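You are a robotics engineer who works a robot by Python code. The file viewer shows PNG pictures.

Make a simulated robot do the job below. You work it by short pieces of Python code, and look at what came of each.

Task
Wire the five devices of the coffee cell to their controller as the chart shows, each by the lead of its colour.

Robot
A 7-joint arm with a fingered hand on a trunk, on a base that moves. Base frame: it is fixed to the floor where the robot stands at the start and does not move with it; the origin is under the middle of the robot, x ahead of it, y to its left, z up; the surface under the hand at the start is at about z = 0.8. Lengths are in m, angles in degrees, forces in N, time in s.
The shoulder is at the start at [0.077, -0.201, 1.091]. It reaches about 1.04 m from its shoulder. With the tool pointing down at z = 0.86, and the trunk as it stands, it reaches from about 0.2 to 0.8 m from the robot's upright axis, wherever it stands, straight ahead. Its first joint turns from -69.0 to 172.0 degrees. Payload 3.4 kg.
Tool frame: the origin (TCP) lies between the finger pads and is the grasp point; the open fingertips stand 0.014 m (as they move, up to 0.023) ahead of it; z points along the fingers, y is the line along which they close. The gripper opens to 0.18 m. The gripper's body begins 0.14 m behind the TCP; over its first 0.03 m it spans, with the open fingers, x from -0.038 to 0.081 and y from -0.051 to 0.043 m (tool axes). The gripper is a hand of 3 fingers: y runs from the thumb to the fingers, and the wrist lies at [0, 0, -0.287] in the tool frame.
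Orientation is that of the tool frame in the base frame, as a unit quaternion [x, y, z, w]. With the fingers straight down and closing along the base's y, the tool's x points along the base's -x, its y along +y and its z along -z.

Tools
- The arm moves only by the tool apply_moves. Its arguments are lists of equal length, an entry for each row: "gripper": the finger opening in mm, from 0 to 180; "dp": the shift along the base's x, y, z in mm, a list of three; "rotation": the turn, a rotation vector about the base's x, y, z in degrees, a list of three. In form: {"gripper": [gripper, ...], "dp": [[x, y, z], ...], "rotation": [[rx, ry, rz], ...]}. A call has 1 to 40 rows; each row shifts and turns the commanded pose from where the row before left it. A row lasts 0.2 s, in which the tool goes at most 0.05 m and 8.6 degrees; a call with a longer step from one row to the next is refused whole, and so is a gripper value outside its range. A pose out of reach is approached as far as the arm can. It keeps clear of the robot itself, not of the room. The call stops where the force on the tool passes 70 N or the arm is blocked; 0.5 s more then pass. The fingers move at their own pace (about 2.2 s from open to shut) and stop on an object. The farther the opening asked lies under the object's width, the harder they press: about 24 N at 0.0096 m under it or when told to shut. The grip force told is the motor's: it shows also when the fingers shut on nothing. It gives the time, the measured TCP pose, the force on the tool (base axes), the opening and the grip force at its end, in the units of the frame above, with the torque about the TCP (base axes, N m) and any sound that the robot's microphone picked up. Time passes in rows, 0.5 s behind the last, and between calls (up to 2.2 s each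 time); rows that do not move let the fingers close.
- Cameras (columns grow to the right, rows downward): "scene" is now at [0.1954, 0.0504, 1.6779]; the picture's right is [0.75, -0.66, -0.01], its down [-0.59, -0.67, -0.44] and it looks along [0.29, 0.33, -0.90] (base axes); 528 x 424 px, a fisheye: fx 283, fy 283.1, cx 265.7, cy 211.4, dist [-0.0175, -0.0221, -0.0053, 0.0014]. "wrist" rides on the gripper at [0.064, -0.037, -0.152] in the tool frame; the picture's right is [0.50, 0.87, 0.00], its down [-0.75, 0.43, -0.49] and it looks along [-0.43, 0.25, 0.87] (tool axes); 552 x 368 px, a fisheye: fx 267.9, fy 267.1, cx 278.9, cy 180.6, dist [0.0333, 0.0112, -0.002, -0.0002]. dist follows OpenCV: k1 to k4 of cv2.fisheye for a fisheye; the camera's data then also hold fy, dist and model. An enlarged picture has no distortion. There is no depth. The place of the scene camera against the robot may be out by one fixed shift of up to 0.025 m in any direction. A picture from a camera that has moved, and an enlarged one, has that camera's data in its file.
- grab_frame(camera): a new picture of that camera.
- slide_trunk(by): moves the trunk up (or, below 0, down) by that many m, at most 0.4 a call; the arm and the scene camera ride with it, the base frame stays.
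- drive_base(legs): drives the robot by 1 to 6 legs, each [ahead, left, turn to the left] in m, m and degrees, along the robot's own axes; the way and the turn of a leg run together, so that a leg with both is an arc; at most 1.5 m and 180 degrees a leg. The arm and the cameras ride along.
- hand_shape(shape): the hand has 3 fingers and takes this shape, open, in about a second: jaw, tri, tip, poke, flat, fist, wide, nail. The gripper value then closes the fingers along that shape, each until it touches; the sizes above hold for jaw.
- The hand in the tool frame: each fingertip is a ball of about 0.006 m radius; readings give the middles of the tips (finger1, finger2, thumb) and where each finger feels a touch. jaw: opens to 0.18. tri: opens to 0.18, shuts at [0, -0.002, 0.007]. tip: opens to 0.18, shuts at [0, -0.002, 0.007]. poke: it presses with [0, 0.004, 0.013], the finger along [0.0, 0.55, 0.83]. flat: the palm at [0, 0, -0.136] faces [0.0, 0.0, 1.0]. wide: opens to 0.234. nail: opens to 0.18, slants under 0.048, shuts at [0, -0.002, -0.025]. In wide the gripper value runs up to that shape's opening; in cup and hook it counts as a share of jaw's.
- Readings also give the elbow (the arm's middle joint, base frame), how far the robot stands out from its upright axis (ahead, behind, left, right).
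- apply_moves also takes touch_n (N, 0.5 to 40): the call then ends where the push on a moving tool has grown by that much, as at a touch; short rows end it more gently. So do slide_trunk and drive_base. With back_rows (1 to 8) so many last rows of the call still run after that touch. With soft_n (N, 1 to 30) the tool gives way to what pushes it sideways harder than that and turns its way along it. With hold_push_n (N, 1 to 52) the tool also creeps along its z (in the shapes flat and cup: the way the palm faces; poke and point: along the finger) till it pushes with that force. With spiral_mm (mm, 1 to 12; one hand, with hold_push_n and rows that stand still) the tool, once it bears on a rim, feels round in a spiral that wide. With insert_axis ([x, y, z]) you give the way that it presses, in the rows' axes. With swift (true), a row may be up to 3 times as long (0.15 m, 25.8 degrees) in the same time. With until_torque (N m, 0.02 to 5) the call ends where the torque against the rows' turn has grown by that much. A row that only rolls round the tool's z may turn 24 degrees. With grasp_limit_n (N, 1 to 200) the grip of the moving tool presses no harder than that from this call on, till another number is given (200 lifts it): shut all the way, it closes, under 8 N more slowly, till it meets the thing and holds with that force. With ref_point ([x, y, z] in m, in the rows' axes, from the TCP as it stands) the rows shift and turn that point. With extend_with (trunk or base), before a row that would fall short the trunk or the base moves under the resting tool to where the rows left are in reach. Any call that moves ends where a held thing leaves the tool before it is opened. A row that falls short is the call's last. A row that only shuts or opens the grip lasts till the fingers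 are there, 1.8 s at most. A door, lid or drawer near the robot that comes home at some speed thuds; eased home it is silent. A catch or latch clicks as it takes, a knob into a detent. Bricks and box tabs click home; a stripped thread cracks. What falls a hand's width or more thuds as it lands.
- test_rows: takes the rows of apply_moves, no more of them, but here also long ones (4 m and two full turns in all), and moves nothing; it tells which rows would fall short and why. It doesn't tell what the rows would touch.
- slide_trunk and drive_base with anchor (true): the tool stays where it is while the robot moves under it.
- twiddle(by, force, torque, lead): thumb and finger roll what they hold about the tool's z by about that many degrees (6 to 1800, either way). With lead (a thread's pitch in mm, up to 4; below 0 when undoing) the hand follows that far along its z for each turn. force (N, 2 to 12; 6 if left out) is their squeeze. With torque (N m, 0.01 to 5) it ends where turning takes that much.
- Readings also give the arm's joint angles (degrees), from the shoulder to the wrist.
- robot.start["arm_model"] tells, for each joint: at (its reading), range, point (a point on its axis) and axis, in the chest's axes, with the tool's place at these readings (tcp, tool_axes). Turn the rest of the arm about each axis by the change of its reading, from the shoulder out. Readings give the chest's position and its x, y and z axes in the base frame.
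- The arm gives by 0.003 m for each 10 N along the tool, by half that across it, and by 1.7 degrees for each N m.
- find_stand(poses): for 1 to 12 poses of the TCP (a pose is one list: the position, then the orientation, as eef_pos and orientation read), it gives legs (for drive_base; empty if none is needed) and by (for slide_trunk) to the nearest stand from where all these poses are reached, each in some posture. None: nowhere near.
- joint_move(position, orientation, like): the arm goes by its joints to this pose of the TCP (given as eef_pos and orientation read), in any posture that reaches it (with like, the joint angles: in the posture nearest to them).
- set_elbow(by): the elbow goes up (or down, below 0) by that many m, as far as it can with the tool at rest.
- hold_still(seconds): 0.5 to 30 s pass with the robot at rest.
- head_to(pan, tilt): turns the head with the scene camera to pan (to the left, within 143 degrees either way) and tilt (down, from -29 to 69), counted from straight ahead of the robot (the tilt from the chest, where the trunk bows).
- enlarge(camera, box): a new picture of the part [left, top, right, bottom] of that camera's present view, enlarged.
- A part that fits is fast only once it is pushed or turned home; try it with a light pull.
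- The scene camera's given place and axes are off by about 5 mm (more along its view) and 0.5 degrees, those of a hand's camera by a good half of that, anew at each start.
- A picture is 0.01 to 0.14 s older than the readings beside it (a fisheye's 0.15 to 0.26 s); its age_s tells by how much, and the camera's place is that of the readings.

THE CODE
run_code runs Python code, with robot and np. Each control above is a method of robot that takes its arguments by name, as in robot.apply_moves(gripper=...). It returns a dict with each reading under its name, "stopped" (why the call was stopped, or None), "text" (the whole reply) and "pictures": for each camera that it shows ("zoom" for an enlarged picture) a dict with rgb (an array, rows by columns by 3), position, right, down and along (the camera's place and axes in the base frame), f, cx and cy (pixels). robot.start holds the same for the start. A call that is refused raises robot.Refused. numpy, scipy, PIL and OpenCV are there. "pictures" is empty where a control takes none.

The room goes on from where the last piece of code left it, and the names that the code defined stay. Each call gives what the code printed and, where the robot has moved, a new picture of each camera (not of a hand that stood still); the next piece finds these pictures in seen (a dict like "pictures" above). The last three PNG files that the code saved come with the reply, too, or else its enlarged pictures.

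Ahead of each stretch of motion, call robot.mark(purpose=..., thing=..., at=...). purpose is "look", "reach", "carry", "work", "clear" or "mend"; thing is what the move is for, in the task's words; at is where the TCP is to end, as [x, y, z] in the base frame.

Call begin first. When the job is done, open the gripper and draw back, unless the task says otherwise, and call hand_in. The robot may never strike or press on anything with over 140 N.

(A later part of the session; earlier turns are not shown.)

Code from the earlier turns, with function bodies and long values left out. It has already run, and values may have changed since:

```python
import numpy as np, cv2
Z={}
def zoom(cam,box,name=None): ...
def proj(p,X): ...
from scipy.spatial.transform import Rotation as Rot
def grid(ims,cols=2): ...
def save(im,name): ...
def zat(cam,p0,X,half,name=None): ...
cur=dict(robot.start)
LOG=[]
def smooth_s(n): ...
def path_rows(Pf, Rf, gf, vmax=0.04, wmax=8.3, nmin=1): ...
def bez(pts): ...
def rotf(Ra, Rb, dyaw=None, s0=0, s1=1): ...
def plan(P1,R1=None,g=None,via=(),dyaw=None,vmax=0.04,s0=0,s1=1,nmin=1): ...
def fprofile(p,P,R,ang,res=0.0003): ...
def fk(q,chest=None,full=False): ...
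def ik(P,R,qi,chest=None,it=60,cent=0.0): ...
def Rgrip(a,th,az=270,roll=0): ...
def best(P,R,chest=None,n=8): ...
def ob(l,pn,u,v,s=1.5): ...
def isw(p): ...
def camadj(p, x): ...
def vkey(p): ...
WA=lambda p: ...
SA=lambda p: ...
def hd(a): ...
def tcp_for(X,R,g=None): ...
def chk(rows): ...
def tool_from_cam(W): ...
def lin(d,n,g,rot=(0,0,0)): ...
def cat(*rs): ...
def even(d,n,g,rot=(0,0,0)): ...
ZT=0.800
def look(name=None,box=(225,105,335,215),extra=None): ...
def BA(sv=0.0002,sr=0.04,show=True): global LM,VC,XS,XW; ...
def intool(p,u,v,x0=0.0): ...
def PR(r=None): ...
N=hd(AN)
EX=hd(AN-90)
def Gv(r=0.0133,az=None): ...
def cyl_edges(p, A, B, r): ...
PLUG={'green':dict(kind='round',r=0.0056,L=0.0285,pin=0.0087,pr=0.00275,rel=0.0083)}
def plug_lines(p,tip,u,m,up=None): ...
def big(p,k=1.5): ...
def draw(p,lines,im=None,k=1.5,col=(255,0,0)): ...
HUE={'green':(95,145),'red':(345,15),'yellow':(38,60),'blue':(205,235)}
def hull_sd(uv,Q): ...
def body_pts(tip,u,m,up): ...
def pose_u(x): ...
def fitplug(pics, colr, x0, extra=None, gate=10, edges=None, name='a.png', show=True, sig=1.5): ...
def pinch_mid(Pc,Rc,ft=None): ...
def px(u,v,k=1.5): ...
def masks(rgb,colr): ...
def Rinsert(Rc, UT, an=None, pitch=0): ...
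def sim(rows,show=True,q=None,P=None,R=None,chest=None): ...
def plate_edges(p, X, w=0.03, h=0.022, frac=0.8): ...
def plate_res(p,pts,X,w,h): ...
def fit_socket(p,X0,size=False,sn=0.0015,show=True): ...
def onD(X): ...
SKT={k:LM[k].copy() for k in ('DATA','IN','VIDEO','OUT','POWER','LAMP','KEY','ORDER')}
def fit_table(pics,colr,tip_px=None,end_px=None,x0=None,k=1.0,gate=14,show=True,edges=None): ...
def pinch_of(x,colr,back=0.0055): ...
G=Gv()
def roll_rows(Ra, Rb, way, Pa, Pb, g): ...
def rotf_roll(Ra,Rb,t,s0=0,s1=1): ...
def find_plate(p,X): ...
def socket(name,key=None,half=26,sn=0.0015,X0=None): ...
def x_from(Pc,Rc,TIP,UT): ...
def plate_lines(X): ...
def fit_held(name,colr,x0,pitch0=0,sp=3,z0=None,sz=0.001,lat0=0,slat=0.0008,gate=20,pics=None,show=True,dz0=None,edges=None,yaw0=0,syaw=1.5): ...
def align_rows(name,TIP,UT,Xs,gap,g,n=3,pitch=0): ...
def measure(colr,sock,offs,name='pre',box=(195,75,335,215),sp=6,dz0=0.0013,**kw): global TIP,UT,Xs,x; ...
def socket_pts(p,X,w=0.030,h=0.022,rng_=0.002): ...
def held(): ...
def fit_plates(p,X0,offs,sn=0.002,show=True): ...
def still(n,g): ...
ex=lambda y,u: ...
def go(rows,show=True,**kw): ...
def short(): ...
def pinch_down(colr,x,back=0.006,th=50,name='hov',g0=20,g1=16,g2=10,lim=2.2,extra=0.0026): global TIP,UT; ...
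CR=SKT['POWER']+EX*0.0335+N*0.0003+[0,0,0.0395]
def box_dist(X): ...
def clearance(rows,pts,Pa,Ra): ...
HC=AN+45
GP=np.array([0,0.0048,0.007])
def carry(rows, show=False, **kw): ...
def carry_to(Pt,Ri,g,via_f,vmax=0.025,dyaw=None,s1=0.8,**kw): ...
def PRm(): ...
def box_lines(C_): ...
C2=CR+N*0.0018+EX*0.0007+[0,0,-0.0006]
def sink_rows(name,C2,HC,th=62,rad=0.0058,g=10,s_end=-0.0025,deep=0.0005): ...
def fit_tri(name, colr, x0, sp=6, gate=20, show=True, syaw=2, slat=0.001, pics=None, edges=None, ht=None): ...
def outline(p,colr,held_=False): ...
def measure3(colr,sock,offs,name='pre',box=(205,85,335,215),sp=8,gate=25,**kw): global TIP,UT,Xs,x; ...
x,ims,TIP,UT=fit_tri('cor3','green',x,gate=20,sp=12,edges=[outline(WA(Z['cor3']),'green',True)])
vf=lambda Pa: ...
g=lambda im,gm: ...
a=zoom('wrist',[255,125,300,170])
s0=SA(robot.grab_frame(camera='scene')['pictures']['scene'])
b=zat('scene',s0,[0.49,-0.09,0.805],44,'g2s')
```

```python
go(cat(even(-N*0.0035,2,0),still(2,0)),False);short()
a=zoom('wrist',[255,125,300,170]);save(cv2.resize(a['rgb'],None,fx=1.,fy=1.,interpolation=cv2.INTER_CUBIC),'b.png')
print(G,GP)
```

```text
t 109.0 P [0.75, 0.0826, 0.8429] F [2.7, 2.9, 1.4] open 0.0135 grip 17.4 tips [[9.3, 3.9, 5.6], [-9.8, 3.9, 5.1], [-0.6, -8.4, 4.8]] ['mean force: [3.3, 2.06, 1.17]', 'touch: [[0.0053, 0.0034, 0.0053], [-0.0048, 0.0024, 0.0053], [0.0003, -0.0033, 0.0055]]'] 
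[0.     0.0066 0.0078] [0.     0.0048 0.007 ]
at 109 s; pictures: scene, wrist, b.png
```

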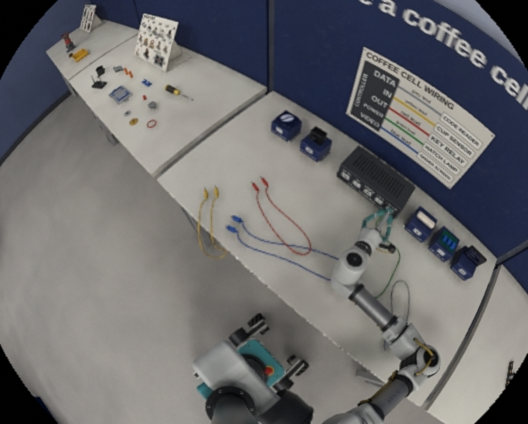

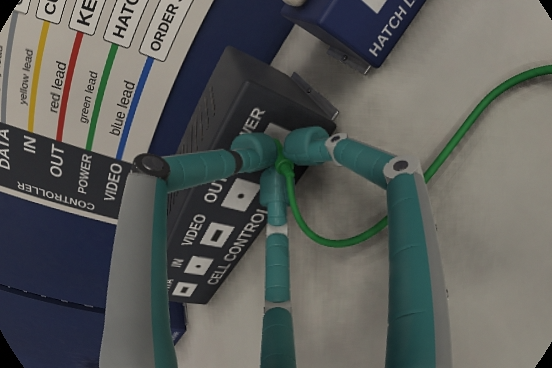

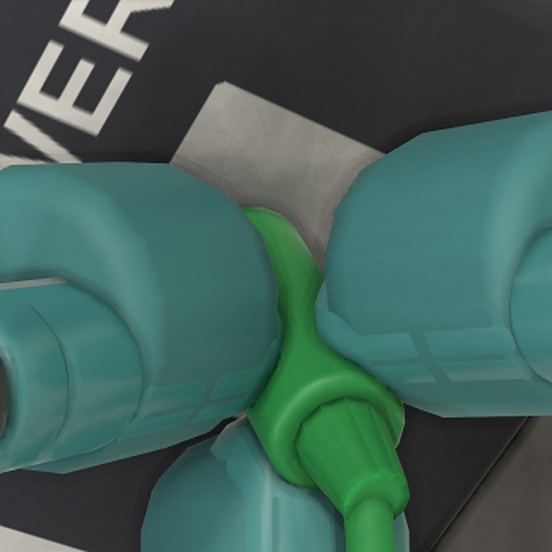

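```python
Pa,Ra=PRm()
xg=np.r_[0.473,-0.092,ZT+0.0058,-168,0]
def leave_rows(g=28,back=0.022):
    return cat(still(1,g),even(-N*back+[0,0,0.003],2,g))
def to_hover(x,colr,dyaw,h=0.014,th=50,g=20,pre=None,via_h=0.06,vmax=0.045,back=0.006,g0=28):
    Pa,Ra=PRm()
    if pre: Pa=Pa+np.sum(pre['dp'],0)/1000
    Rg=Rgrip(x[3],th,270);Pt=tcp_for(pinch_of(x,colr,back),Rg)+[0,0,h]
    via=[Pa-N*0.04+[0,0,via_h],Pt+[0,0,via_h+0.04]] if pre else [Pt+[0,0,min(0.03,(Pa[2]-Pt[2])/2)]]
    rows=path_rows(bez([Pa,*via,Pt]),rotf(Ra,Rg,dyaw,0,0.92),lambda s:g0+(g-g0)*min(1,2*s) if abs(g-g0)>0 else g,vmax)
    rows['gripper']=[g0 if i<2 else g for i in range(len(rows['dp']))]
    return (cat(pre,rows) if pre else rows),Pt
rows,Pt=to_hover(xg,'green',-174,pre=leave_rows())
print(Pt);chk(rows);Q=sim(rows);print(np.round(Q[::3]))
print(robot.start['arm_model'])
```

```text
[ 0.5051 -0.0852  0.8299]
28 rows: every row is in reach
err 0.3649 max step [ 9. 10. 15.  9. 21.  9.  9.] 
 min [  52.  -23.  -98.   50. -118. -115. -102.] 
 max [ 90.  21.  89. 108.  -5. -78. -38.] 
 end [  90.  -23.   89.   76. -118. -115.  -38.]
[[  78.   20.  -98.  104.   -9.  -78.  -83.]
 [  76.   20.  -97.  107.  -10.  -84.  -84.]
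 [  74.    8.  -92.  101.   -6. -106.  -84.]
 [  63.  -10.  -74.   83.  -22. -115.  -92.]
 [  53.  -23.  -42.   61.  -60. -115.  -99.]
 [  58.  -23.  -20.   52.  -77. -115.  -92.]
 [  63.  -23.    7.   51.  -96. -115.  -84.]
 [  69.  -23.   33.   59. -112. -115.  -74.]
 [  78.  -23.   60.   73. -118. -115.  -56.]
 [  90.  -23.   89.   76. -118. -115.  -38.]]
{'at': [117.46, 34.06, -61.43, 117.57, 122.1, -115.1, 4.3], 'range': [[-66.0, 170.0], [-23.0, 147.0], [-147.0, 147.0], [2.0, 144.0], [-164.0, 164.0], [-115.0, 115.0], [-172.0, 172.0]], 'point': [[0.0155, -0.1223, 0.0004], [0.0154, -0.1972, 0.0007], [0.1001, -0.2617, 0.0453], [0.3044, -0.389, 0.1704], [0.3115, -0.2911, 0.2361], [0.3402, -0.0674, 0.3451], [0.3511, -0.0677, 0.2912]], 'axis': [[-0.0007, -1.0, 0.0034], [0.4646, -0.0033, -0.8855], [0.7332, -0.5593, 0.3868], [-0.6455, -0.3935, 0.6546], [-0.1497, 0.9056, 0.3968], [0.9775, 0.0752, 0.1972], [0.1982, -0.0062, -0.9801]], 'slides': [False, False, False, False, False, False, False], 'tcp': [0.3971, -0.0692, 0.0636], 'tool_axes': [[-0.9802, -0.0002, -0.1982], [0.001, 1.0, -0.0061], [0.1982, -0.0062, -0.9801]]}
at 109 s; pictures: scene, wrist
```

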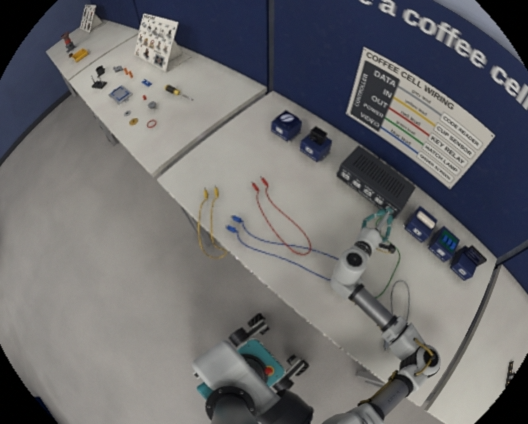

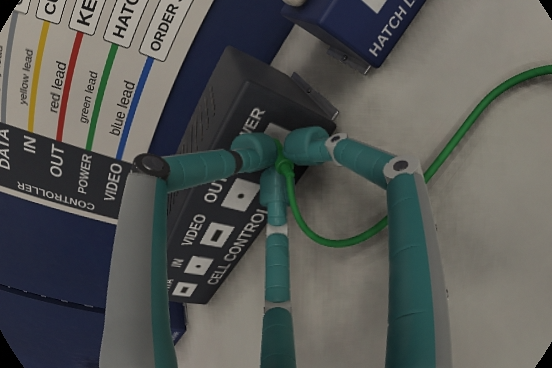

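```python
def ang_of(R):
    # heading, lean and what is left over, for az=270
    xh=R.apply([1,0,0]);x0=Rgrip(0,50).apply([1,0,0])
    a=np.degrees(np.arctan2(xh[1],xh[0])-np.arctan2(x0[1],x0[0]));a=(a+180)%360-180
    z=R.apply([0,0,1]);th=np.degrees(np.arctan2(z@hd(a),-z[2]))
    return a,th,(Rgrip(a,th).inv()*R).as_rotvec()
def rot_at(Ra,Rb,dyaw,dip=0,s0=0,s1=1,sa=0.0):
    a0,t0,r0=ang_of(Ra);a1,t1,r1=ang_of(Rb)
    da=(a1-a0-dyaw+180)%360-180+dyaw
    def f(s):
        t=np.clip((s-s0)/(s1-s0),0,1);ta=np.clip((t-sa)/(1-sa),0,1)
        return Rgrip(a0+da*ta,t0+(t1-t0)*t-dip*np.sin(np.pi*t**0.8))*Rot.from_rotvec(r0*(1-t)+r1*t)
    return f
print(ang_of(Ra))
def to_hover(x,colr,dyaw,h=0.014,th=50,g=20,pre=None,via_h=0.06,vmax=0.045,back=0.006,g0=28,dip=0,via=None,sa=0.0,s1=0.95):
    Pa,Ra=PRm()
    if pre: Pa=Pa+np.sum(pre['dp'],0)/1000
    Rg=Rgrip(x[3],th,270);Pt=tcp_for(pinch_of(x,colr,back),Rg)+[0,0,h]
    if via is None: via=[Pa-N*0.06+[0,0,via_h],Pt+[0,0,via_h+0.04]] if pre else [Pt+[0,0,max(0,min(0.03,(Pa[2]-Pt[2])/2))]]
    rows=path_rows(bez([Pa,*via,Pt]),rot_at(Ra,Rg,dyaw,dip,0,s1,sa),lambda s:g,vmax)
    rows['gripper']=[g0 if i<2 else g for i in range(len(rows['dp']))]
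    return (cat(pre,rows) if pre else rows),Pt
for dy,dip in ((-174,0),(-174,20),(-174,35),(186,0),(186,25)):
    rows,Pt=to_hover(xg,'green',dy,pre=leave_rows(),dip=dip);print(dy,dip);chk(rows);Q=sim(rows)
print([ (l['joint angles'],l['clock']) for l in LOG if 'joint angles' in l][:60:2])
```

```text
(np.float64(6.934645407839639), np.float64(72.2359980331351), array([-0.   ,  0.001, -0.003]))
-174 0
28 rows: every row is in reach
err 0.3618 max step [ 9. 10. 15.  9. 21.  9. 10.] 
 min [  50.  -23.  -98.   54. -117. -115. -104.] 
 max [ 87.  21.  83. 108.  -5. -78. -41.] 
 end [  87.  -23.   83.   77. -117. -115.  -41.]
-174 20
29 rows: every row is in reach
err 0.0459 max step [13.  4.  9.  3. 22.  9. 17.] 
 min [  77.   -4. -121.   70.  -10. -115.  -87.] 
 max [124.  21. -84. 108. 143. -78.  41.] 
 end [ 112.   12. -117.   70.  142. -110.   41.]
-174 35
30 rows: every row is in reach
err 0.0091 max step [ 7.  4.  4.  3. 14.  8. 11.] 
 min [  77.    4. -117.   70.  -10. -115.  -88.] 
 max [122.  21. -81. 109. 142. -78.  42.] 
 end [ 111.   12. -115.   70.  141. -111.   42.]
186 0
29 rows: every row is in reach
err 0.0047 max step [11.  6. 12.  6.  7. 14.  7.] 
 min [  77.   13. -138.   53.  -46.  -81. -157.] 
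 max [121.  51. -97. 119.  21. 115. -83.] 
 end [ 107.   13. -123.   54.  -46.  115. -157.]
186 25
30 rows: would fall short: row 14, 15, 16, 17, 18, 19, 20, 21, 22, 23, 24, 25, 26, 27, 28, 29 (row 14: joint 7 at its end (1 is at the shoulder); short by 0.016 m and 8.0 degrees; another posture of the arm reaches the last pose; with extend_with the robot looks for a place from which the rows are in reach)
err 0.7718 max step [11.  8. 16. 35. 16. 13. 16.] 
 min [  67.   -1. -101.   10.  -10. -115. -172.] 
 max [110.  43.  63. 120. 105. -41. -83.] 
 end [  68.   -1.   63.   10.   95. -115. -172.]
[([117.4, 34.1, -61.4, 117.6, 122.2, -115.1, 4.3], 0.9), ([128.5, 36.9, -88.2, 123.6, 118.2, -92.9, 67.8], 5.5), ([108.6, 17.7, -98.4, 83.2, 132.3, -109.3, 57.9], 10.7), ([106.0, 17.2, -100.2, 83.2, 129.7, -106.5, 56.6], 15.3), ([110.1, 14.0, -102.3, 82.1, 132.2, -108.8, 52.0], 17.6), ([104.3, 13.9, -103.0, 72.7, 136.8, -109.8, 56.3], 20.6), ([104.2, 14.0, -103.0, 73.0, 136.7, -109.6, 56.4], 22.9), ([105.6, 14.5, -101.6, 73.6, 137.9, -111.1, 57.8], 25.4), ([100.8, 14.9, -96.7, 73.4, 133.3, -113.0, -60.5], 31.2), ([101.3, 15.3, -95.6, 73.8, 133.8, -113.8, -59.5], 34.0), ([104.5, 11.2, -104.3, 71.8, 135.9, -112.5, -68.3], 37.6), ([108.2, 52.1, -112.8, 133.3, 30.7, -54.6, 139.4], 44.0), ([104.7, 48.6, -125.2, 134.1, 5.6, -54.1, -84.0], 53.2), ([108.0, 18.4, -114.7, 112.7, 33.2, -73.7, -73.1], 63.6), ([106.2, 17.3, -116.4, 109.6, 25.3, -73.6, -70.7], 68.3), ([104.1, 11.4, -114.0, 102.9, 38.2, -82.3, -65.6], 72.5), ([104.0, 11.3, -114.1, 102.9, 38.1, -82.4, -65.5], 74.7), ([104.6, 13.0, -114.3, 105.4, 36.8, -80.9, -67.2], 76.8), ([106.8, 17.9, -115.4, 110.7, 29.8, -72.8, -72.9], 78.4), ([105.8, 15.3, -114.0, 107.3, 35.5, -76.0, -71.6], 80.6), ([107.0, 17.2, -116.2, 108.8, 33.8, -72.4, -72.0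], 83.4), ([105.6, 16.5, -116.7, 107.9, 33.2, -73.1, -71.1], 91.2), ([102.4, 40.7, -108.5, 104.4, 40.7, -16.4, -129.2], 96.0), ([103.4, 41.1, -108.9, 105.1, 41.3, -16.5, -129.3], 97.9), ([78.1, 20.7, -99.4, 107.1, -9.3, -81.1, -83.1], 101.3), ([78.4, 20.1, -99.0, 105.0, -8.7, -79.4, -83.3], 105.0), ([78.4, 20.0, -98.8, 104.4, -8.7, -79.0, -83.3], 107.9)]
at 109 s; pictures: scene, wrist
```

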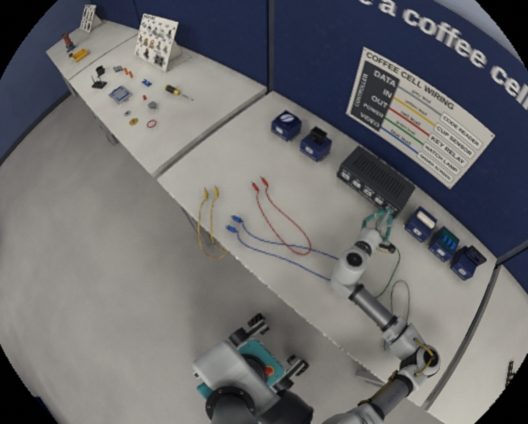

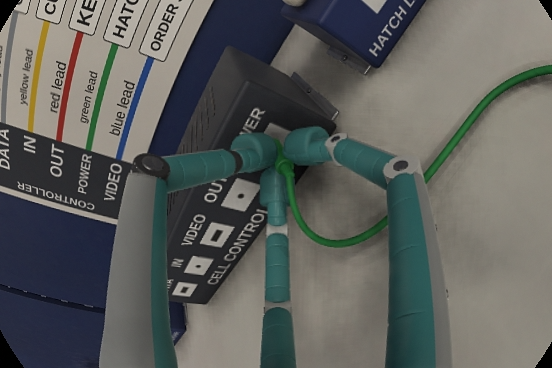

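```python
def endpose(rows,P,R):
    for d,r_ in zip(rows['dp'],rows['rotation']):
        P=P+np.array(d)/1000;R=Rot.from_rotvec(np.radians(r_))*R
    return P,R
def carry_rows(Pa,Ra,Pt,Ri,g,dyaw,dip=0,via=None,vmax=0.03,s1=0.9,s0=0.05):
    via=via if via is not None else [Pa+[0,0,0.07],Pt-hd(ang_of(Ri)[0])*0.05+[0,0,0.03]]
    return path_rows(bez([Pa,*via,Pt]),rot_at(Ra,Ri,dyaw,dip,s0,s1),lambda s:g,vmax)
Rc_=Rgrip(HC,50);Pc_=tcp_for(C2+[0,0,0.014],Rc_)
Pa,Ra=PRm()
for hdg in (-168,-205):
  for dy,dip in ((hdg-6,38),(hdg+360-6,0)):
    xg[3]=hdg;xg[:2]=np.array([0.513,-0.083])+hd(hdg)[:2]*0.04
    rows,Pt=to_hover(xg,'green',dy,pre=leave_rows(),dip=dip);print('== heading',hdg,'dyaw',dy,dip);Q=sim(rows)
    P1,R1=endpose(rows,Pa,Ra)
    for dip2 in (0,15,30):
        r2=carry_rows(P1,R1,Pc_,Rc_,10,HC-6-dy,dip2);print(' carry dip',dip2,len(r2['dp']));Q2=sim(r2,q=Q[-1],P=P1,R=R1)
```

```text
== heading -168 dyaw -174 38
err 0.0073 max step [ 6.  4.  4.  4. 13.  7. 10.] 
 min [  77.    4. -116.   70.  -10. -115.  -88.] 
 max [122.  21. -80. 109. 142. -78.  42.] 
 end [ 111.   12. -115.   70.  140. -111.   42.]
 carry dip 0 31
err 0.0036 max step [ 5.  5.  7.  4. 16. 10. 15.] 
 min [ 111.   -7. -133.   70.   39. -115. -143.] 
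 max [ 132.   36. -114.  122.  140.  -12.   43.] 
 end [ 126.   29. -130.  102.   77.  -13. -143.]
 carry dip 15 31
err 0.0 max step [ 2.  3.  2.  3. 12.  9. 15.] 
 min [ 111.    5. -118.   70.   50. -112. -149.] 
 max [ 129.   37. -113.  118.  140.  -23.   43.] 
 end [ 118.   33. -117.  102.   77.  -23. -149.]
 carry dip 30 32
err 0.0 max step [ 2.  3.  1.  5.  8.  8. 12.] 
 min [ 111.   12. -114.   70.   59. -112. -152.] 
 max [ 125.   38. -107.  113.  140.  -29.   43.] 
 end [ 112.   35. -109.  102.   75.  -29. -152.]
== heading -168 dyaw 186 0
err 0.005 max step [11.  6. 12.  6.  7. 14.  7.] 
 min [  77.   13. -138.   53.  -46.  -81. -158.] 
 max [121.  51. -97. 119.  21. 115. -83.] 
 end [ 107.   13. -124.   53.  -46.  115. -157.]
 carry dip 0 22
err 0.0029 max step [ 4.  3.  5.  3.  6.  8. 14.] 
 min [ 106.   13. -124.   53.  -57.   22. -157.] 
 max [ 120.   40. -106.   85.  -28.  115.  -20.] 
 end [ 117.   32. -119.   81.  -57.   24.  -20.]
 carry dip 15 22
err 0.003 max step [ 3.  4.  4.  3.  6.  8. 13.] 
 min [ 108.   13. -124.   54.  -63.   25. -157.] 
 max [ 117.   37. -107.   84.  -40.  115.  -17.] 
 end [ 114.   33. -114.   80.  -63.   27.  -17.]
 carry dip 30 23
err 0.003 max step [ 2.  4.  3.  6.  6.  9. 11.] 
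 min [ 108.   13. -124.   54.  -68.   29. -157.] 
 max [ 118.   37. -105.   84.  -46.  115.  -14.] 
 end [ 111.   34. -108.   80.  -68.   30.  -15.]
== heading -205 dyaw -211 38
err 0.0127 max step [ 6.  4.  4.  3. 13.  7. 10.] 
 min [  77.    2. -111.   78.  -10. -115.  -88.] 
 max [121.  32. -81. 108. 146. -78.  72.] 
 end [ 106.   32. -103.   80.  144.  -97.   72.]
 carry dip 0 35
err 0.0166 max step [ 5.  6.  8.  5. 16. 10. 15.] 
 min [ 105.  -11. -132.   59.   39. -115. -143.] 
 max [132.  36. -98. 120. 143. -12.  73.] 
 end [ 126.   29. -130.  102.   77.  -13. -143.]
 carry dip 15 36
err 0.0 max step [ 2.  4.  2.  3. 12.  9. 15.] 
 min [ 106.    2. -119.   77.   49. -113. -149.] 
 max [129.  37. -98. 117. 143. -22.  73.] 
 end [ 118.   33. -118.  102.   77.  -22. -149.]
 carry dip 30 37
err 0.0 max step [ 2.  3.  1.  3.  9.  8. 13.] 
 min [ 106.   13. -110.   81.   57. -104. -152.] 
 max [124.  38. -99. 113. 143. -28.  73.] 
 end [ 113.   35. -110.  102.   76.  -28. -152.]
== heading -205 dyaw 149 0
err 0.0 max step [14.  6. 15.  6. 10. 14.  8.] 
 min [  77.   20. -147.   66.  -35.  -81. -129.] 
 max [130.  53. -97. 122.  29.  99. -83.] 
 end [ 105.   31. -118.   66.  -35.   98. -129.]
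 carry dip 0 17
err 0.0 max step [ 4.  3.  5.  3.  6.  7. 14.] 
 min [ 105.   31. -121.   66.  -58.   23. -128.] 
 max [ 119.   45. -106.   85.  -32.   99.  -19.] 
 end [ 116.   32. -118.   81.  -58.   24.  -19.]
 carry dip 15 18
err 0.0 max step [ 2.  3.  3.  4.  6.  8. 11.] 
 min [ 105.   31. -117.   66.  -65.   26. -128.] 
 max [ 116.   41. -107.   84.  -36.   99.  -15.] 
 end [ 113.   33. -112.   80.  -65.   28.  -16.]
 carry dip 30 20
err 0.0 max step [3. 3. 2. 5. 6. 8. 9.] 
 min [ 105.   31. -117.   66.  -70.   30. -128.] 
 max [ 119.   40. -105.   86.  -36.   99.  -13.] 
 end [ 110.   34. -106.   80.  -70.   31.  -14.]
at 109 s; pictures: none, as the robot has not moved
```

```python
xg[3]=140;xg[:2]=np.array([0.520,-0.090])+hd(140)[:2]*0.03
pre=leave_rows()
rows,Pt=to_hover(xg,'green',134,pre=pre,h=0.05,th=48,dip=8,via_h=0.05,sa=0.08,s1=1)
rows=cat(rows,still(1,20))
ok=chk(rows);Q=sim(rows)
if ok:
    robot.mark(purpose="clear",thing="green plug in POWER",at=list(PRm()[0]-N*0.022))
    go(pre,False);short()
    Z['g1done']=zoom('wrist',[205,75,335,205])
    robot.mark(purpose="reach",thing="second plug of the green lead",at=list(Pt))
    go({k:v[3:] for k,v in rows.items()},False);short();print(cur['joint angles'])
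    save(Z['g1done']['rgb'],'b.png')
    p=zoom('wrist',[190,80,370,260],'far');save(p['rgb'],'a.png')
```

```text
24 rows: every row is in reach
err 0.6191 max step [19. 16. 25. 20. 24. 23. 20.] 
 min [  53.    7. -106.   27.  -10. -115. -172.] 
 max [110.  60.  -6. 131. 109. -29. -83.] 
 end [  79.   10.  -21.   38.  101. -115. -172.]
 t 111.8 P [0.7275, 0.0804, 0.8462] F [-0.5, -0.7, -0.1] open 0.0275 grip 0.1 tips [[16.7, 9.6, 7.3], [-16.8, 10.2, 7.1], [0.7, -20.5, 6.8]] [] 
 t 117.7 P [0.5198, -0.0928, 0.8653] F [-0.1, 0.6, 0.6] open 0.0189 grip 0.0 tips [[13.4, 7.8, 7.6], [-14.3, 7.4, 6.9], [-0.9, -16.4, 6.8]] [] 
[112.6, 39.5, -121.3, 76.6, -30.2, 88.7, -117.7]
at 118 s; pictures: scene, wrist, b.png, a.png
```

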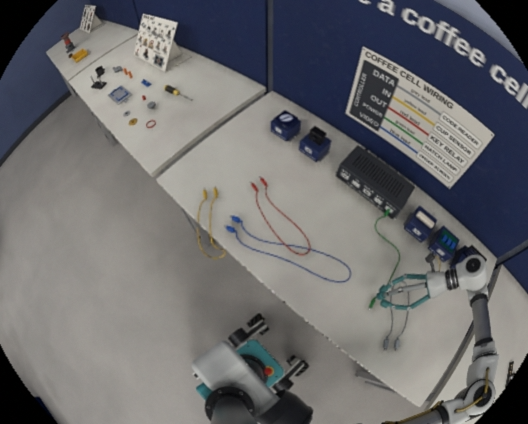

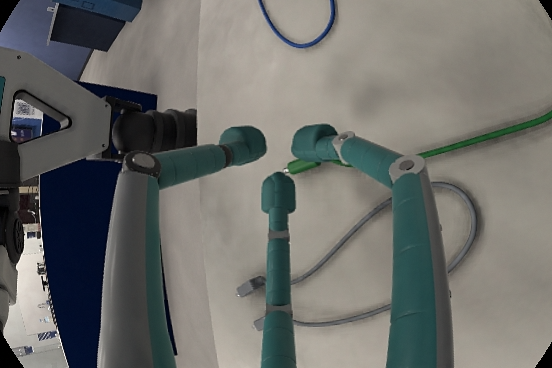

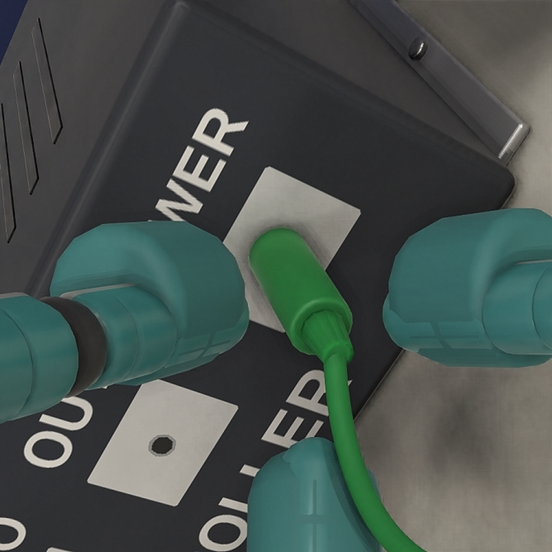

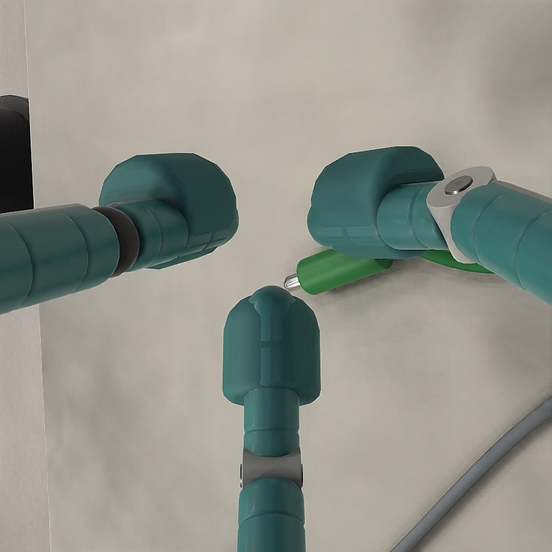

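```python
s0=SA(seen['scene']);b=zat('scene',s0,[0.49,-0.09,0.805],22,'g2s')
pw=WA(Z['far']);ps=SA(b)
x,ims=fit_table([pw],'green',(285,283),(400,258))
x2,ims2=fitplug([pw,ps],'green',x,lambda y,u:[(y[2]-ZT-0.0058)/0.0003,y[4]/0.1],gate=14)
save(grid([cv2.resize(i,(700,700)) for i in ims2]),'a.png')
Rg=Rgrip(x2[3],50);print(ik(tcp_for(pinch_of(x2,'green'),Rg),Rg,np.array(cur['joint angles']),None,it=60,cent=0.05))
```

```text
fit [   0.4759   -0.0931    0.8058 -163.0421    0.0004] sd [0.0003 0.0003 0.0003 0.7357 0.1   ] n [144] extra [-0.  0.]
fit [   0.4747   -0.0928    0.8042 -163.2064    0.0141] sd [0.0002 0.0002 0.0003 0.5765 0.1013] n [144, 141] extra [-5.2  0.1]
(array([ 105.6617,   10.8323, -123.0639,   52.9164,  -49.5099,  115.    , -160.3654]), np.float64(0.002930286290180118))
at 118 s; pictures: a.png
```

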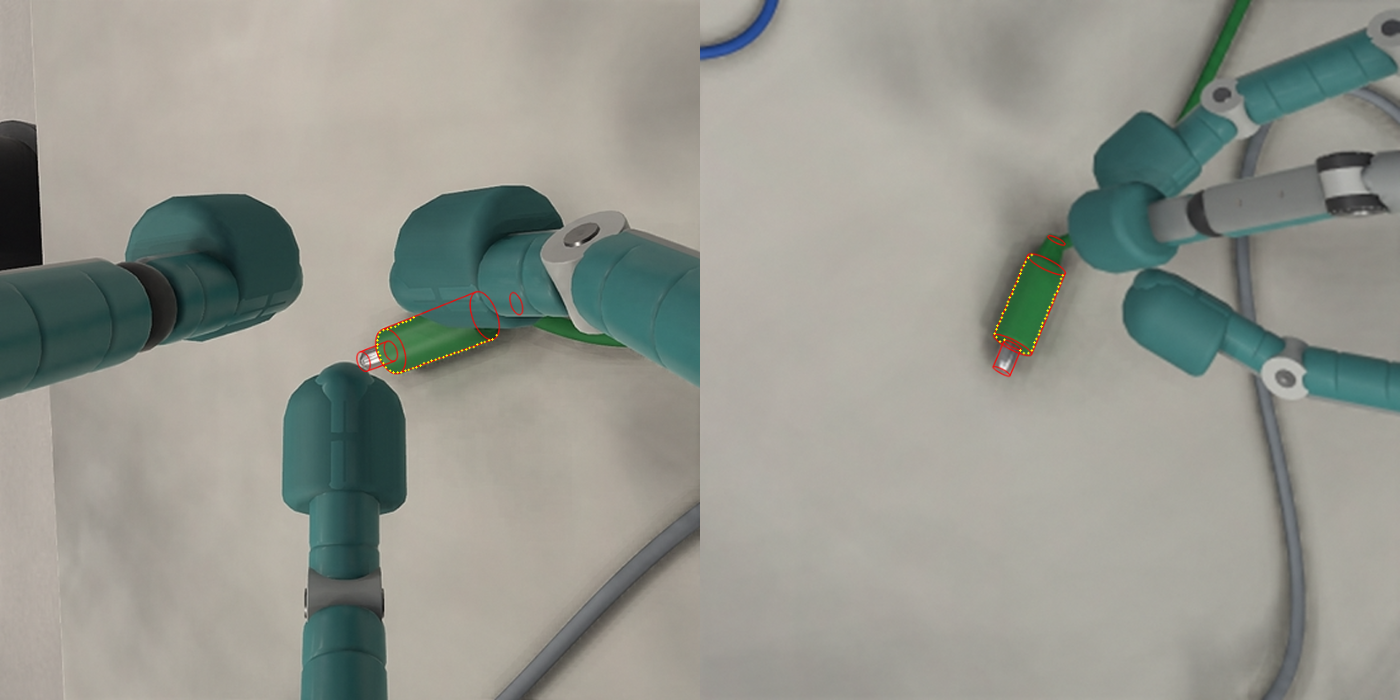

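```python
xg=x.copy()
rows,Pt=to_hover(xg,'green',57,h=0.014,g0=20,s1=0.9)
test=cat(rows,even([0,0,-0.018],2,20))
ok=chk(test);Q=sim(test)
if ok:
    robot.mark(purpose="reach",thing="second plug of the green lead",at=list(Pt-[0,0,0.014]))
    go(cat(rows,still(1,20)),False);short();print(cur['joint angles'])
    Z['hov']=zoom('wrist',[240,105,350,215]);x,ims=fit_table([WA(Z['hov'])],'green',x0=xg,gate=25);save(ims[0],'a.png')
    print(ang_of(PR()[1]),PR()[0]-Pt)
```

```text
12 rows: every row is in reach
err 0.0061 max step [1. 4. 4. 4. 3. 5. 7.] 
 min [ 106.   10. -125.   53.  -49.   91. -161.] 
 max [ 111.   38. -116.   74.  -32.  115. -119.] 
 end [ 106.   10. -124.   53.  -49.  115. -161.]
 t 120.1 P [0.5072, -0.0825, 0.8303] F [-0.6, -0.3, -0.4] open 0.0189 grip 0.0 tips [[13.4, 7.8, 7.6], [-14.3, 7.4, 6.9], [-0.9, -16.4, 6.8]] [] 
[108.4, 10.9, -125.2, 55.1, -46.9, 114.6, -159.7]
fit [   0.4734   -0.0946    0.8058 -163.4211    0.0018] sd [0.0002 0.0002 0.0003 0.3588 0.0999] n [270] extra [0.1 0. ]
(np.float64(-163.27220117588422), np.float64(49.6460643778675), array([-0.    , -0.0015,  0.0018])) [ 0.0001 -0.0004  0.    ]
at 120 s; pictures: scene, wrist, a.png
```

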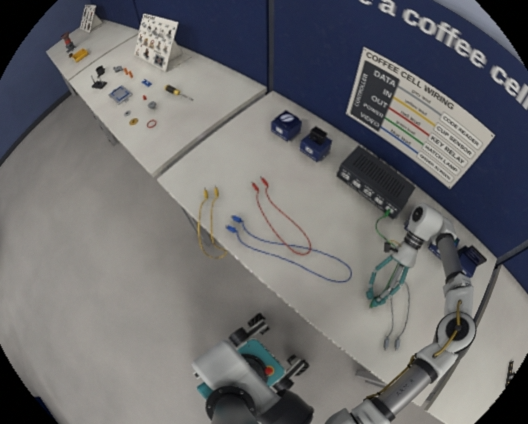

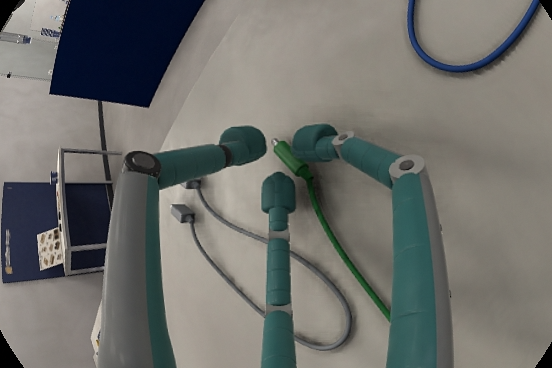

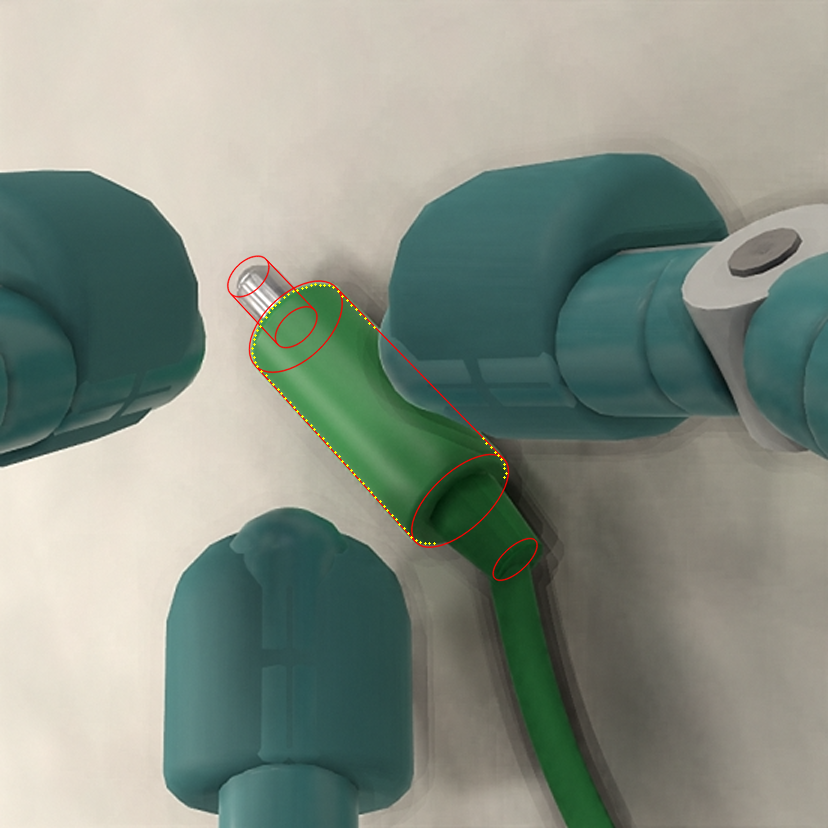

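```python
print(HUE,CR,C2,list(Z.keys()))
p=WA(Z['cor']);save(draw(p,box_lines(C2)),'a.png')
```

```text
{'green': (95, 145), 'red': (345, 15), 'yellow': (38, 60), 'blue': (205, 235)} [0.7799 0.0515 0.8812] [0.7817 0.051  0.8806] ['chart', 'ctrl_s', 'ctrl_w', 'grey_w', 'green_w', 'plugs_s', 'plugs_w', 'grey_s', 'dev_r_s', 'tipw0', 'tipw1', 'tipw2', 'tips0', 'tips1', 'tips2', 'dev_r_w', 'dev_l_s', 'blue_s', 'blue_w', 'grey_s2', 'grey_w2', 'hand_s', 'hand_w', 'order_w', 'hand_s2', 'hand_w2', 'dev_r_s2', 'gl_w2', 'grey_w3', 'key_w2', 'lamp_w2', 'order_w2', 'gl_w3', 'grey_w4', 'hand_s3', 'g1_down', 'g1_down_s', 'g1_closed', 'g1_closed_s', 'g1_lift', 'g1_lift_s', 'g1_pre', 'g1_pre_s', 'g1_down2', 'g1_down2_s', 'g1_closed2', 'g1_closed2_s', 'g1_closed3', 'g1_closed3_s', 'g1_closed4', 'g1_closed4_s', 'g1_lift2', 'g1_lift2_s', 'g1_hov3', 'g1_hov3_s', 'g1_down3', 'g1_down3_s', 'g1_closed5', 'g1_closed5_s', 'g1_lift3', 'g1_lift3_s', 'g1_down4', 'g1_down4_s', 'g1_closed6', 'g1_closed6_s', 'g1_lift4', 'g1_lift4_s', 'h_w', 'h_s', 'g1_pre2', 'g1_pre2_s', 'lamp_w5', 'key_w5', 'order_w5', 'power_w5', 'gp_w5', 'g1_hov5', 'g1_hov5_s', 'power_w6', 'g1_down5', 'g1_down5_s', 'sock', 'g1_closed7', 'g1_closed7_s', 'pre', 'dbg', 'dbg_s', 'hov', 'hov_s', 'down', 'down_s', 'closed', 'closed_s', 'pre2', 'pre3', 'hov2', 'hov2_s', 'cor', 'cor2', 'cor2_s', 'cor3', 'now', 'in1', 'in2', 'g2s', 'g1done', 'far']
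at 120 s; pictures: a.png
```

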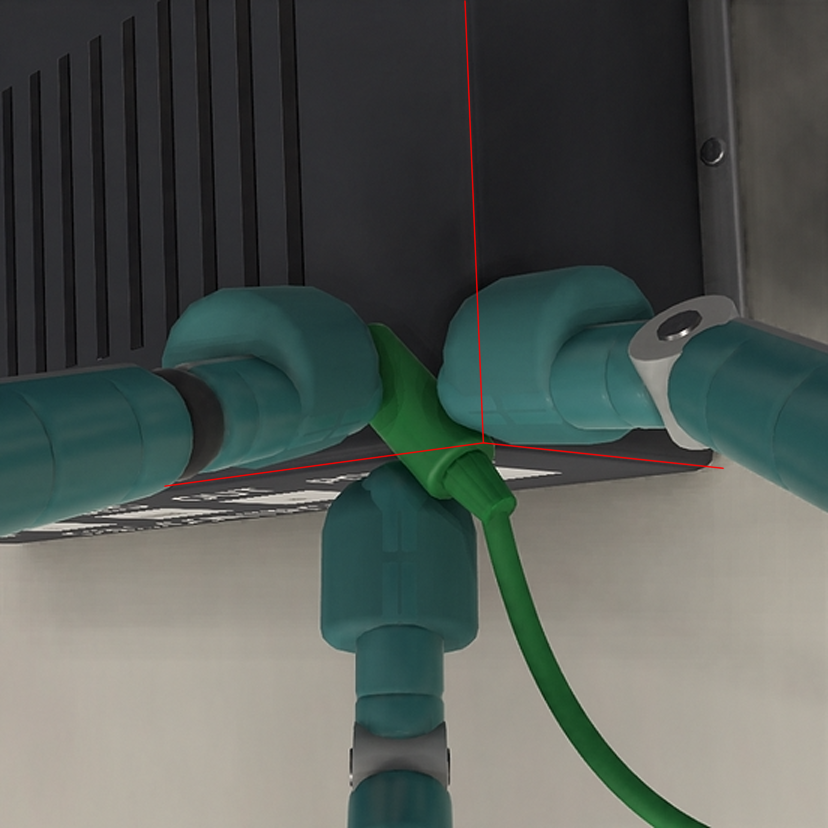

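```python
from scipy.ndimage import map_coordinates, gaussian_filter
from scipy.optimize import minimize
REF=WA(Z['cor']);CREF=C2.copy()
aa,bb=np.meshgrid(np.arange(-0.075,-0.006,0.0003),np.arange(0.003,0.075,0.0006))
GR=CREF+aa.reshape(-1,1)*EX+bb.reshape(-1,1)*N
def gray_ok(p):
    f=p['rgb'].astype(np.float32)/255;hsv=cv2.cvtColor(cv2.GaussianBlur(f,(0,0),1.5),cv2.COLOR_RGB2HSV)
    bad=(hsv[...,1]>0.3)&(hsv[...,2]>0.15)|(hsv[...,2]>0.5);bad=cv2.dilate(bad.astype(np.uint8),np.ones((21,21),np.uint8))>0
    g=np.log(f.mean(2)+0.03);return gaussian_filter(g,1.2)-gaussian_filter(g,10),~bad
def samp(p,g,ok,X):
    uv=proj(p,X);H,W=g.shape;ins=(uv[:,0]>2)&(uv[:,0]<W-3)&(uv[:,1]>2)&(uv[:,1]<H-3)
    v=map_coordinates(g,[uv[:,1],uv[:,0]],order=1,mode='nearest');o=map_coordinates(ok.astype(float),[uv[:,1],uv[:,0]],order=1,mode='nearest')>0.99
    return v,ins&o
gR,okR=gray_ok(REF);vR,oR=samp(REF,gR,okR,GR);GR=GR[oR];vR=vR[oR]
def corner_fit(p,C0=None,rng=0.004):
    C0=CREF if C0 is None else C0
    g,ok=gray_ok(p)
    def sc(d):
        v,o=samp(p,g,ok,GR+(C0-CREF)+d[0]*EX+d[1]*N+[0,0,d[2]])
        return -np.corrcoef(v[o],vR[o])[0,1] if o.sum()>500 else 0
    c=[(sc([a,b,0]),a,b) for a in np.arange(-rng,rng+1e-6,0.0005) for b in np.arange(-rng,rng+1e-6,0.002)]
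    _,a,b=min(c)
    s=minimize(lambda y:sc(y/1000)+0.002*y[2]**2,np.array([a,b,0])*1000,method='Nelder-Mead',options=dict(xatol=0.02,fatol=1e-4,initial_simplex=np.array([a,b,0])*1000+np.r_[np.zeros((1,3)),np.eye(3)*0.7]))
    d=s.x/1000;print('corner shift right,fwd,up',np.round(s.x,2),'corr',round(-sc(d),3))
    return C0+d[0]*EX+d[1]*N+[0,0,d[2]],-sc(d)
print(len(GR));corner_fit(REF);corner_fit(WA(Z['cor2']));corner_fit(WA(Z['cor3']))
def to_corner(colr,dyaw,g=10,dip=0,C_=None,hc=None,hgt=0.008,via=None,vmax=0.03):
    global TIP,UT,x,CN
    C_=C2 if C_ is None else C_;hc=HC if hc is None else hc
    Pa,Ra=PRm();m=PLUG[colr];rad=m['r'] if m['kind']=='round' else m['h']/2
    R1,_=Rinsert(Ra,UT,hc);ax=TIP+UT*((GP-TIP)@UT)
    Pt=C_-hd(hc)*0.002+[0,0,rad+hgt]-R1.apply(ax)
    robot.mark(purpose="carry",thing=f"{colr} plug, by way of the controller's corner for a firm grip",at=list(Pt))
    for k in range(3):
        Pa,Ra=PRm();a0=ang_of(Ra)[0];dy=dyaw if k==0 else (hc-a0-dyaw*0.9+180)%360-180+dyaw*0.9
        vv=via(Pa,Pt) if via else [Pa+[0,0,0.05],Pt-hd(hc-25)*0.09+[0,0,0.02]]
        rows=cat(path_rows(bez([Pa,*vv,Pt]),rot_at(Ra,R1,dy,dip,0.02,0.85),lambda s:g,vmax),still(1,g))
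        if k==0 and not chk(rows): return 'reach'
        s=carry(rows);short()
        if s!='false': break
    print(cur['joint angles'])
    Z['cor']=zoom('wrist',[195,75,335,215]);Pc,Rc=tool_from_cam(Z['cor']);p=WA(Z['cor'])
    x0=x_from(Pc,Rc,TIP,UT);x,ims,TIP,UT=fit_held('cor',colr,x0,x0[4],6,dz0=0.0013,gate=25)
    CN,q=corner_fit(p);save(draw(p,box_lines(CN),ims[0],col=(0,120,255)),'a.png');return s
Z['cor_ref']=Z['cor']
robot.mark(purpose="reach",thing="second plug of the green lead",at=list(tcp_for(pinch_of(x,'green',0.006),Rgrip(x[3],50))))
x=pinch_down('green',x)
```

```text
15999
corner shift right,fwd,up [0. 0. 0.] corr 1.0
corner shift right,fwd,up [0.3  0.1  1.22] corr 0.971
corner shift right,fwd,up [  0.23 -16.58   3.05] corr 0.976
 t 122.0 P [0.5055, -0.0853, 0.8176] F [0.7, -1.2, 0.5] open 0.0207 grip 0.0 tips [[14.2, 8.2, 7.3], [-14.3, 7.4, 6.9], [-0.9, -16.4, 6.8]] ['touch: [[0.0118, 0.0117, 0.0141], [-0.012, 0.0109, 0.0145], -]'] stopped in row 7: the force on the tool changed by as much as was asked; the commanded pose now lies on the row's line, as far along as the tool got
 t 123.2 P [0.5056, -0.084, 0.8152] F [-0.3, -0.5, 0.8] open 0.013 grip 1.8 tips [[11.0, 4.9, 6.4], [-10.4, 3.9, 7.3], [-0.2, -9.7, 6.4]] ['mean force: [0.44, -0.06, 1.23]', 'touch: [[0.0071, 0.006, 0.0076], [-0.0057, 0.0048, 0.0085], -]'] 
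fit [   0.4779   -0.0891    0.8112 -160.1234    0.831 ] sd [0.0008 0.0007 0.0013 1.1626 1.2462] n [91] extra [-5.2  1.7 -1.1  5.4]
 TIP [  2.7379 -15.3365  24.084 ] U [-0.0559 -0.6507  0.7573] pinch behind tip 25.7 above axis -3.7 lat -4.2
at 123 s; pictures: scene, wrist, a.png
```

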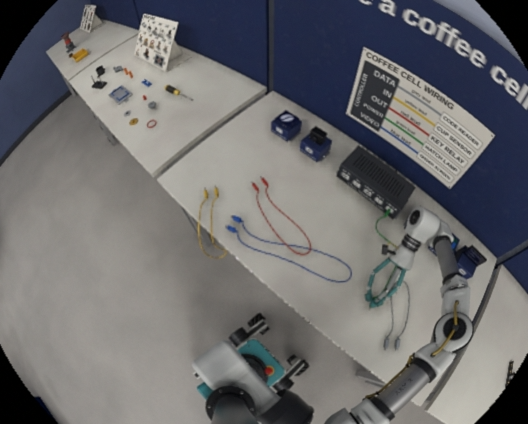

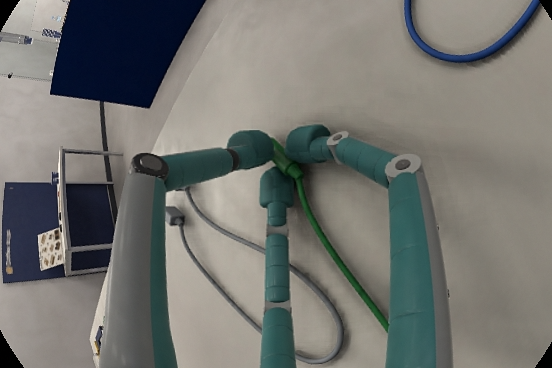

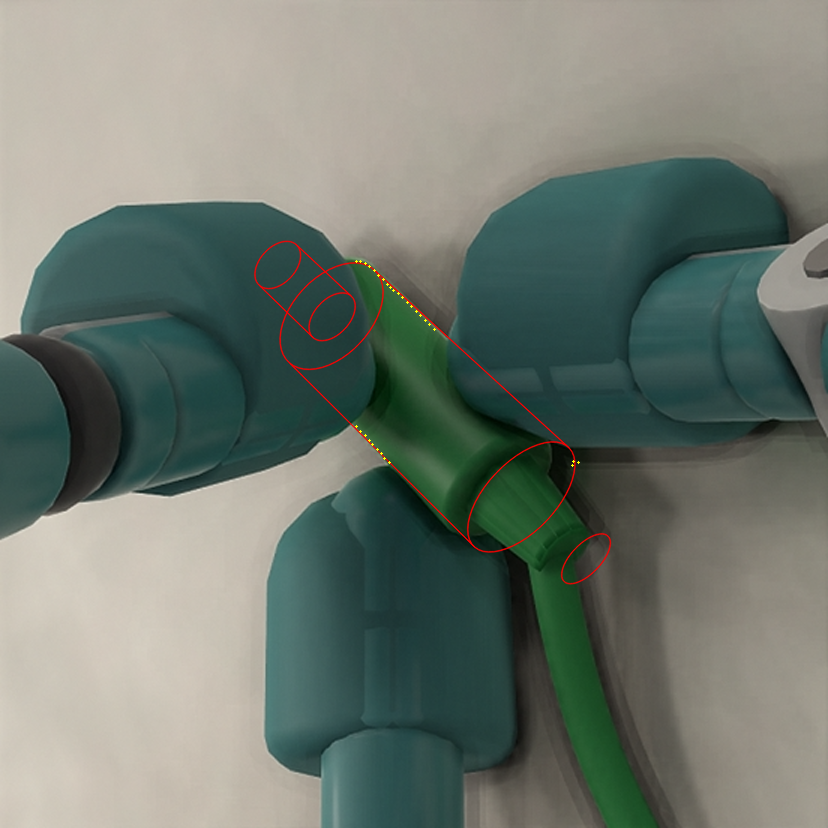

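```python
SAT={'green':0.45,'red':0.5,'yellow':0.55,'blue':0.5}
def masks(rgb,colr):
    f=cv2.GaussianBlur(rgb,(0,0),0.8).astype(np.float32)/255
    hsv=cv2.cvtColor(f,cv2.COLOR_RGB2HSV);h,s,v=hsv[...,0],hsv[...,1],hsv[...,2]
    lo,hi=HUE[colr];hm=((h>lo)&(h<hi)) if lo<hi else ((h>lo)|(h<hi))
    pl=hm&((s>SAT[colr])|((s>0.3)&(v>0.35)&(colr!='yellow')))&(v>0.05);fg=(h>150)&(h<200)&(s>0.25)&(v>0.1)
    pl=cv2.morphologyEx(pl.astype(np.uint8),cv2.MORPH_OPEN,np.ones((3,3),np.uint8))>0
    fg=cv2.morphologyEx(fg.astype(np.uint8),cv2.MORPH_OPEN,np.ones((3,3),np.uint8))>0
    return pl,fg
pl_,fg_=masks(Z['closed']['rgb'],'green');mk=Z['closed']['rgb'].copy();mk[pl_]=(0,255,0);mk[fg_]=(0,0,255)
x0=np.r_[0.4734,-0.0946,0.8058,-163.4,0]
x,ims,TIP,UT=fit_held('closed','green',x0,0,0.5,ZT+0.0058,gate=30,syaw=3)
save(grid([ims[0],cv2.resize(mk,(828,828))]),'a.png')
```

```text
fit [   0.4689   -0.1102    0.7854 -153.0787    0.0696] sd [0.0009 0.0011 0.002  0.5874 0.5069] n [98] extra [  9.    0.1  -3.4 -20.4]
 TIP [-14.769   -4.8786  52.004 ] U [-0.1779 -0.6308  0.7553] pinch behind tip 42.6 above axis 21.8 lat 7.2
at 123 s; pictures: a.png
```

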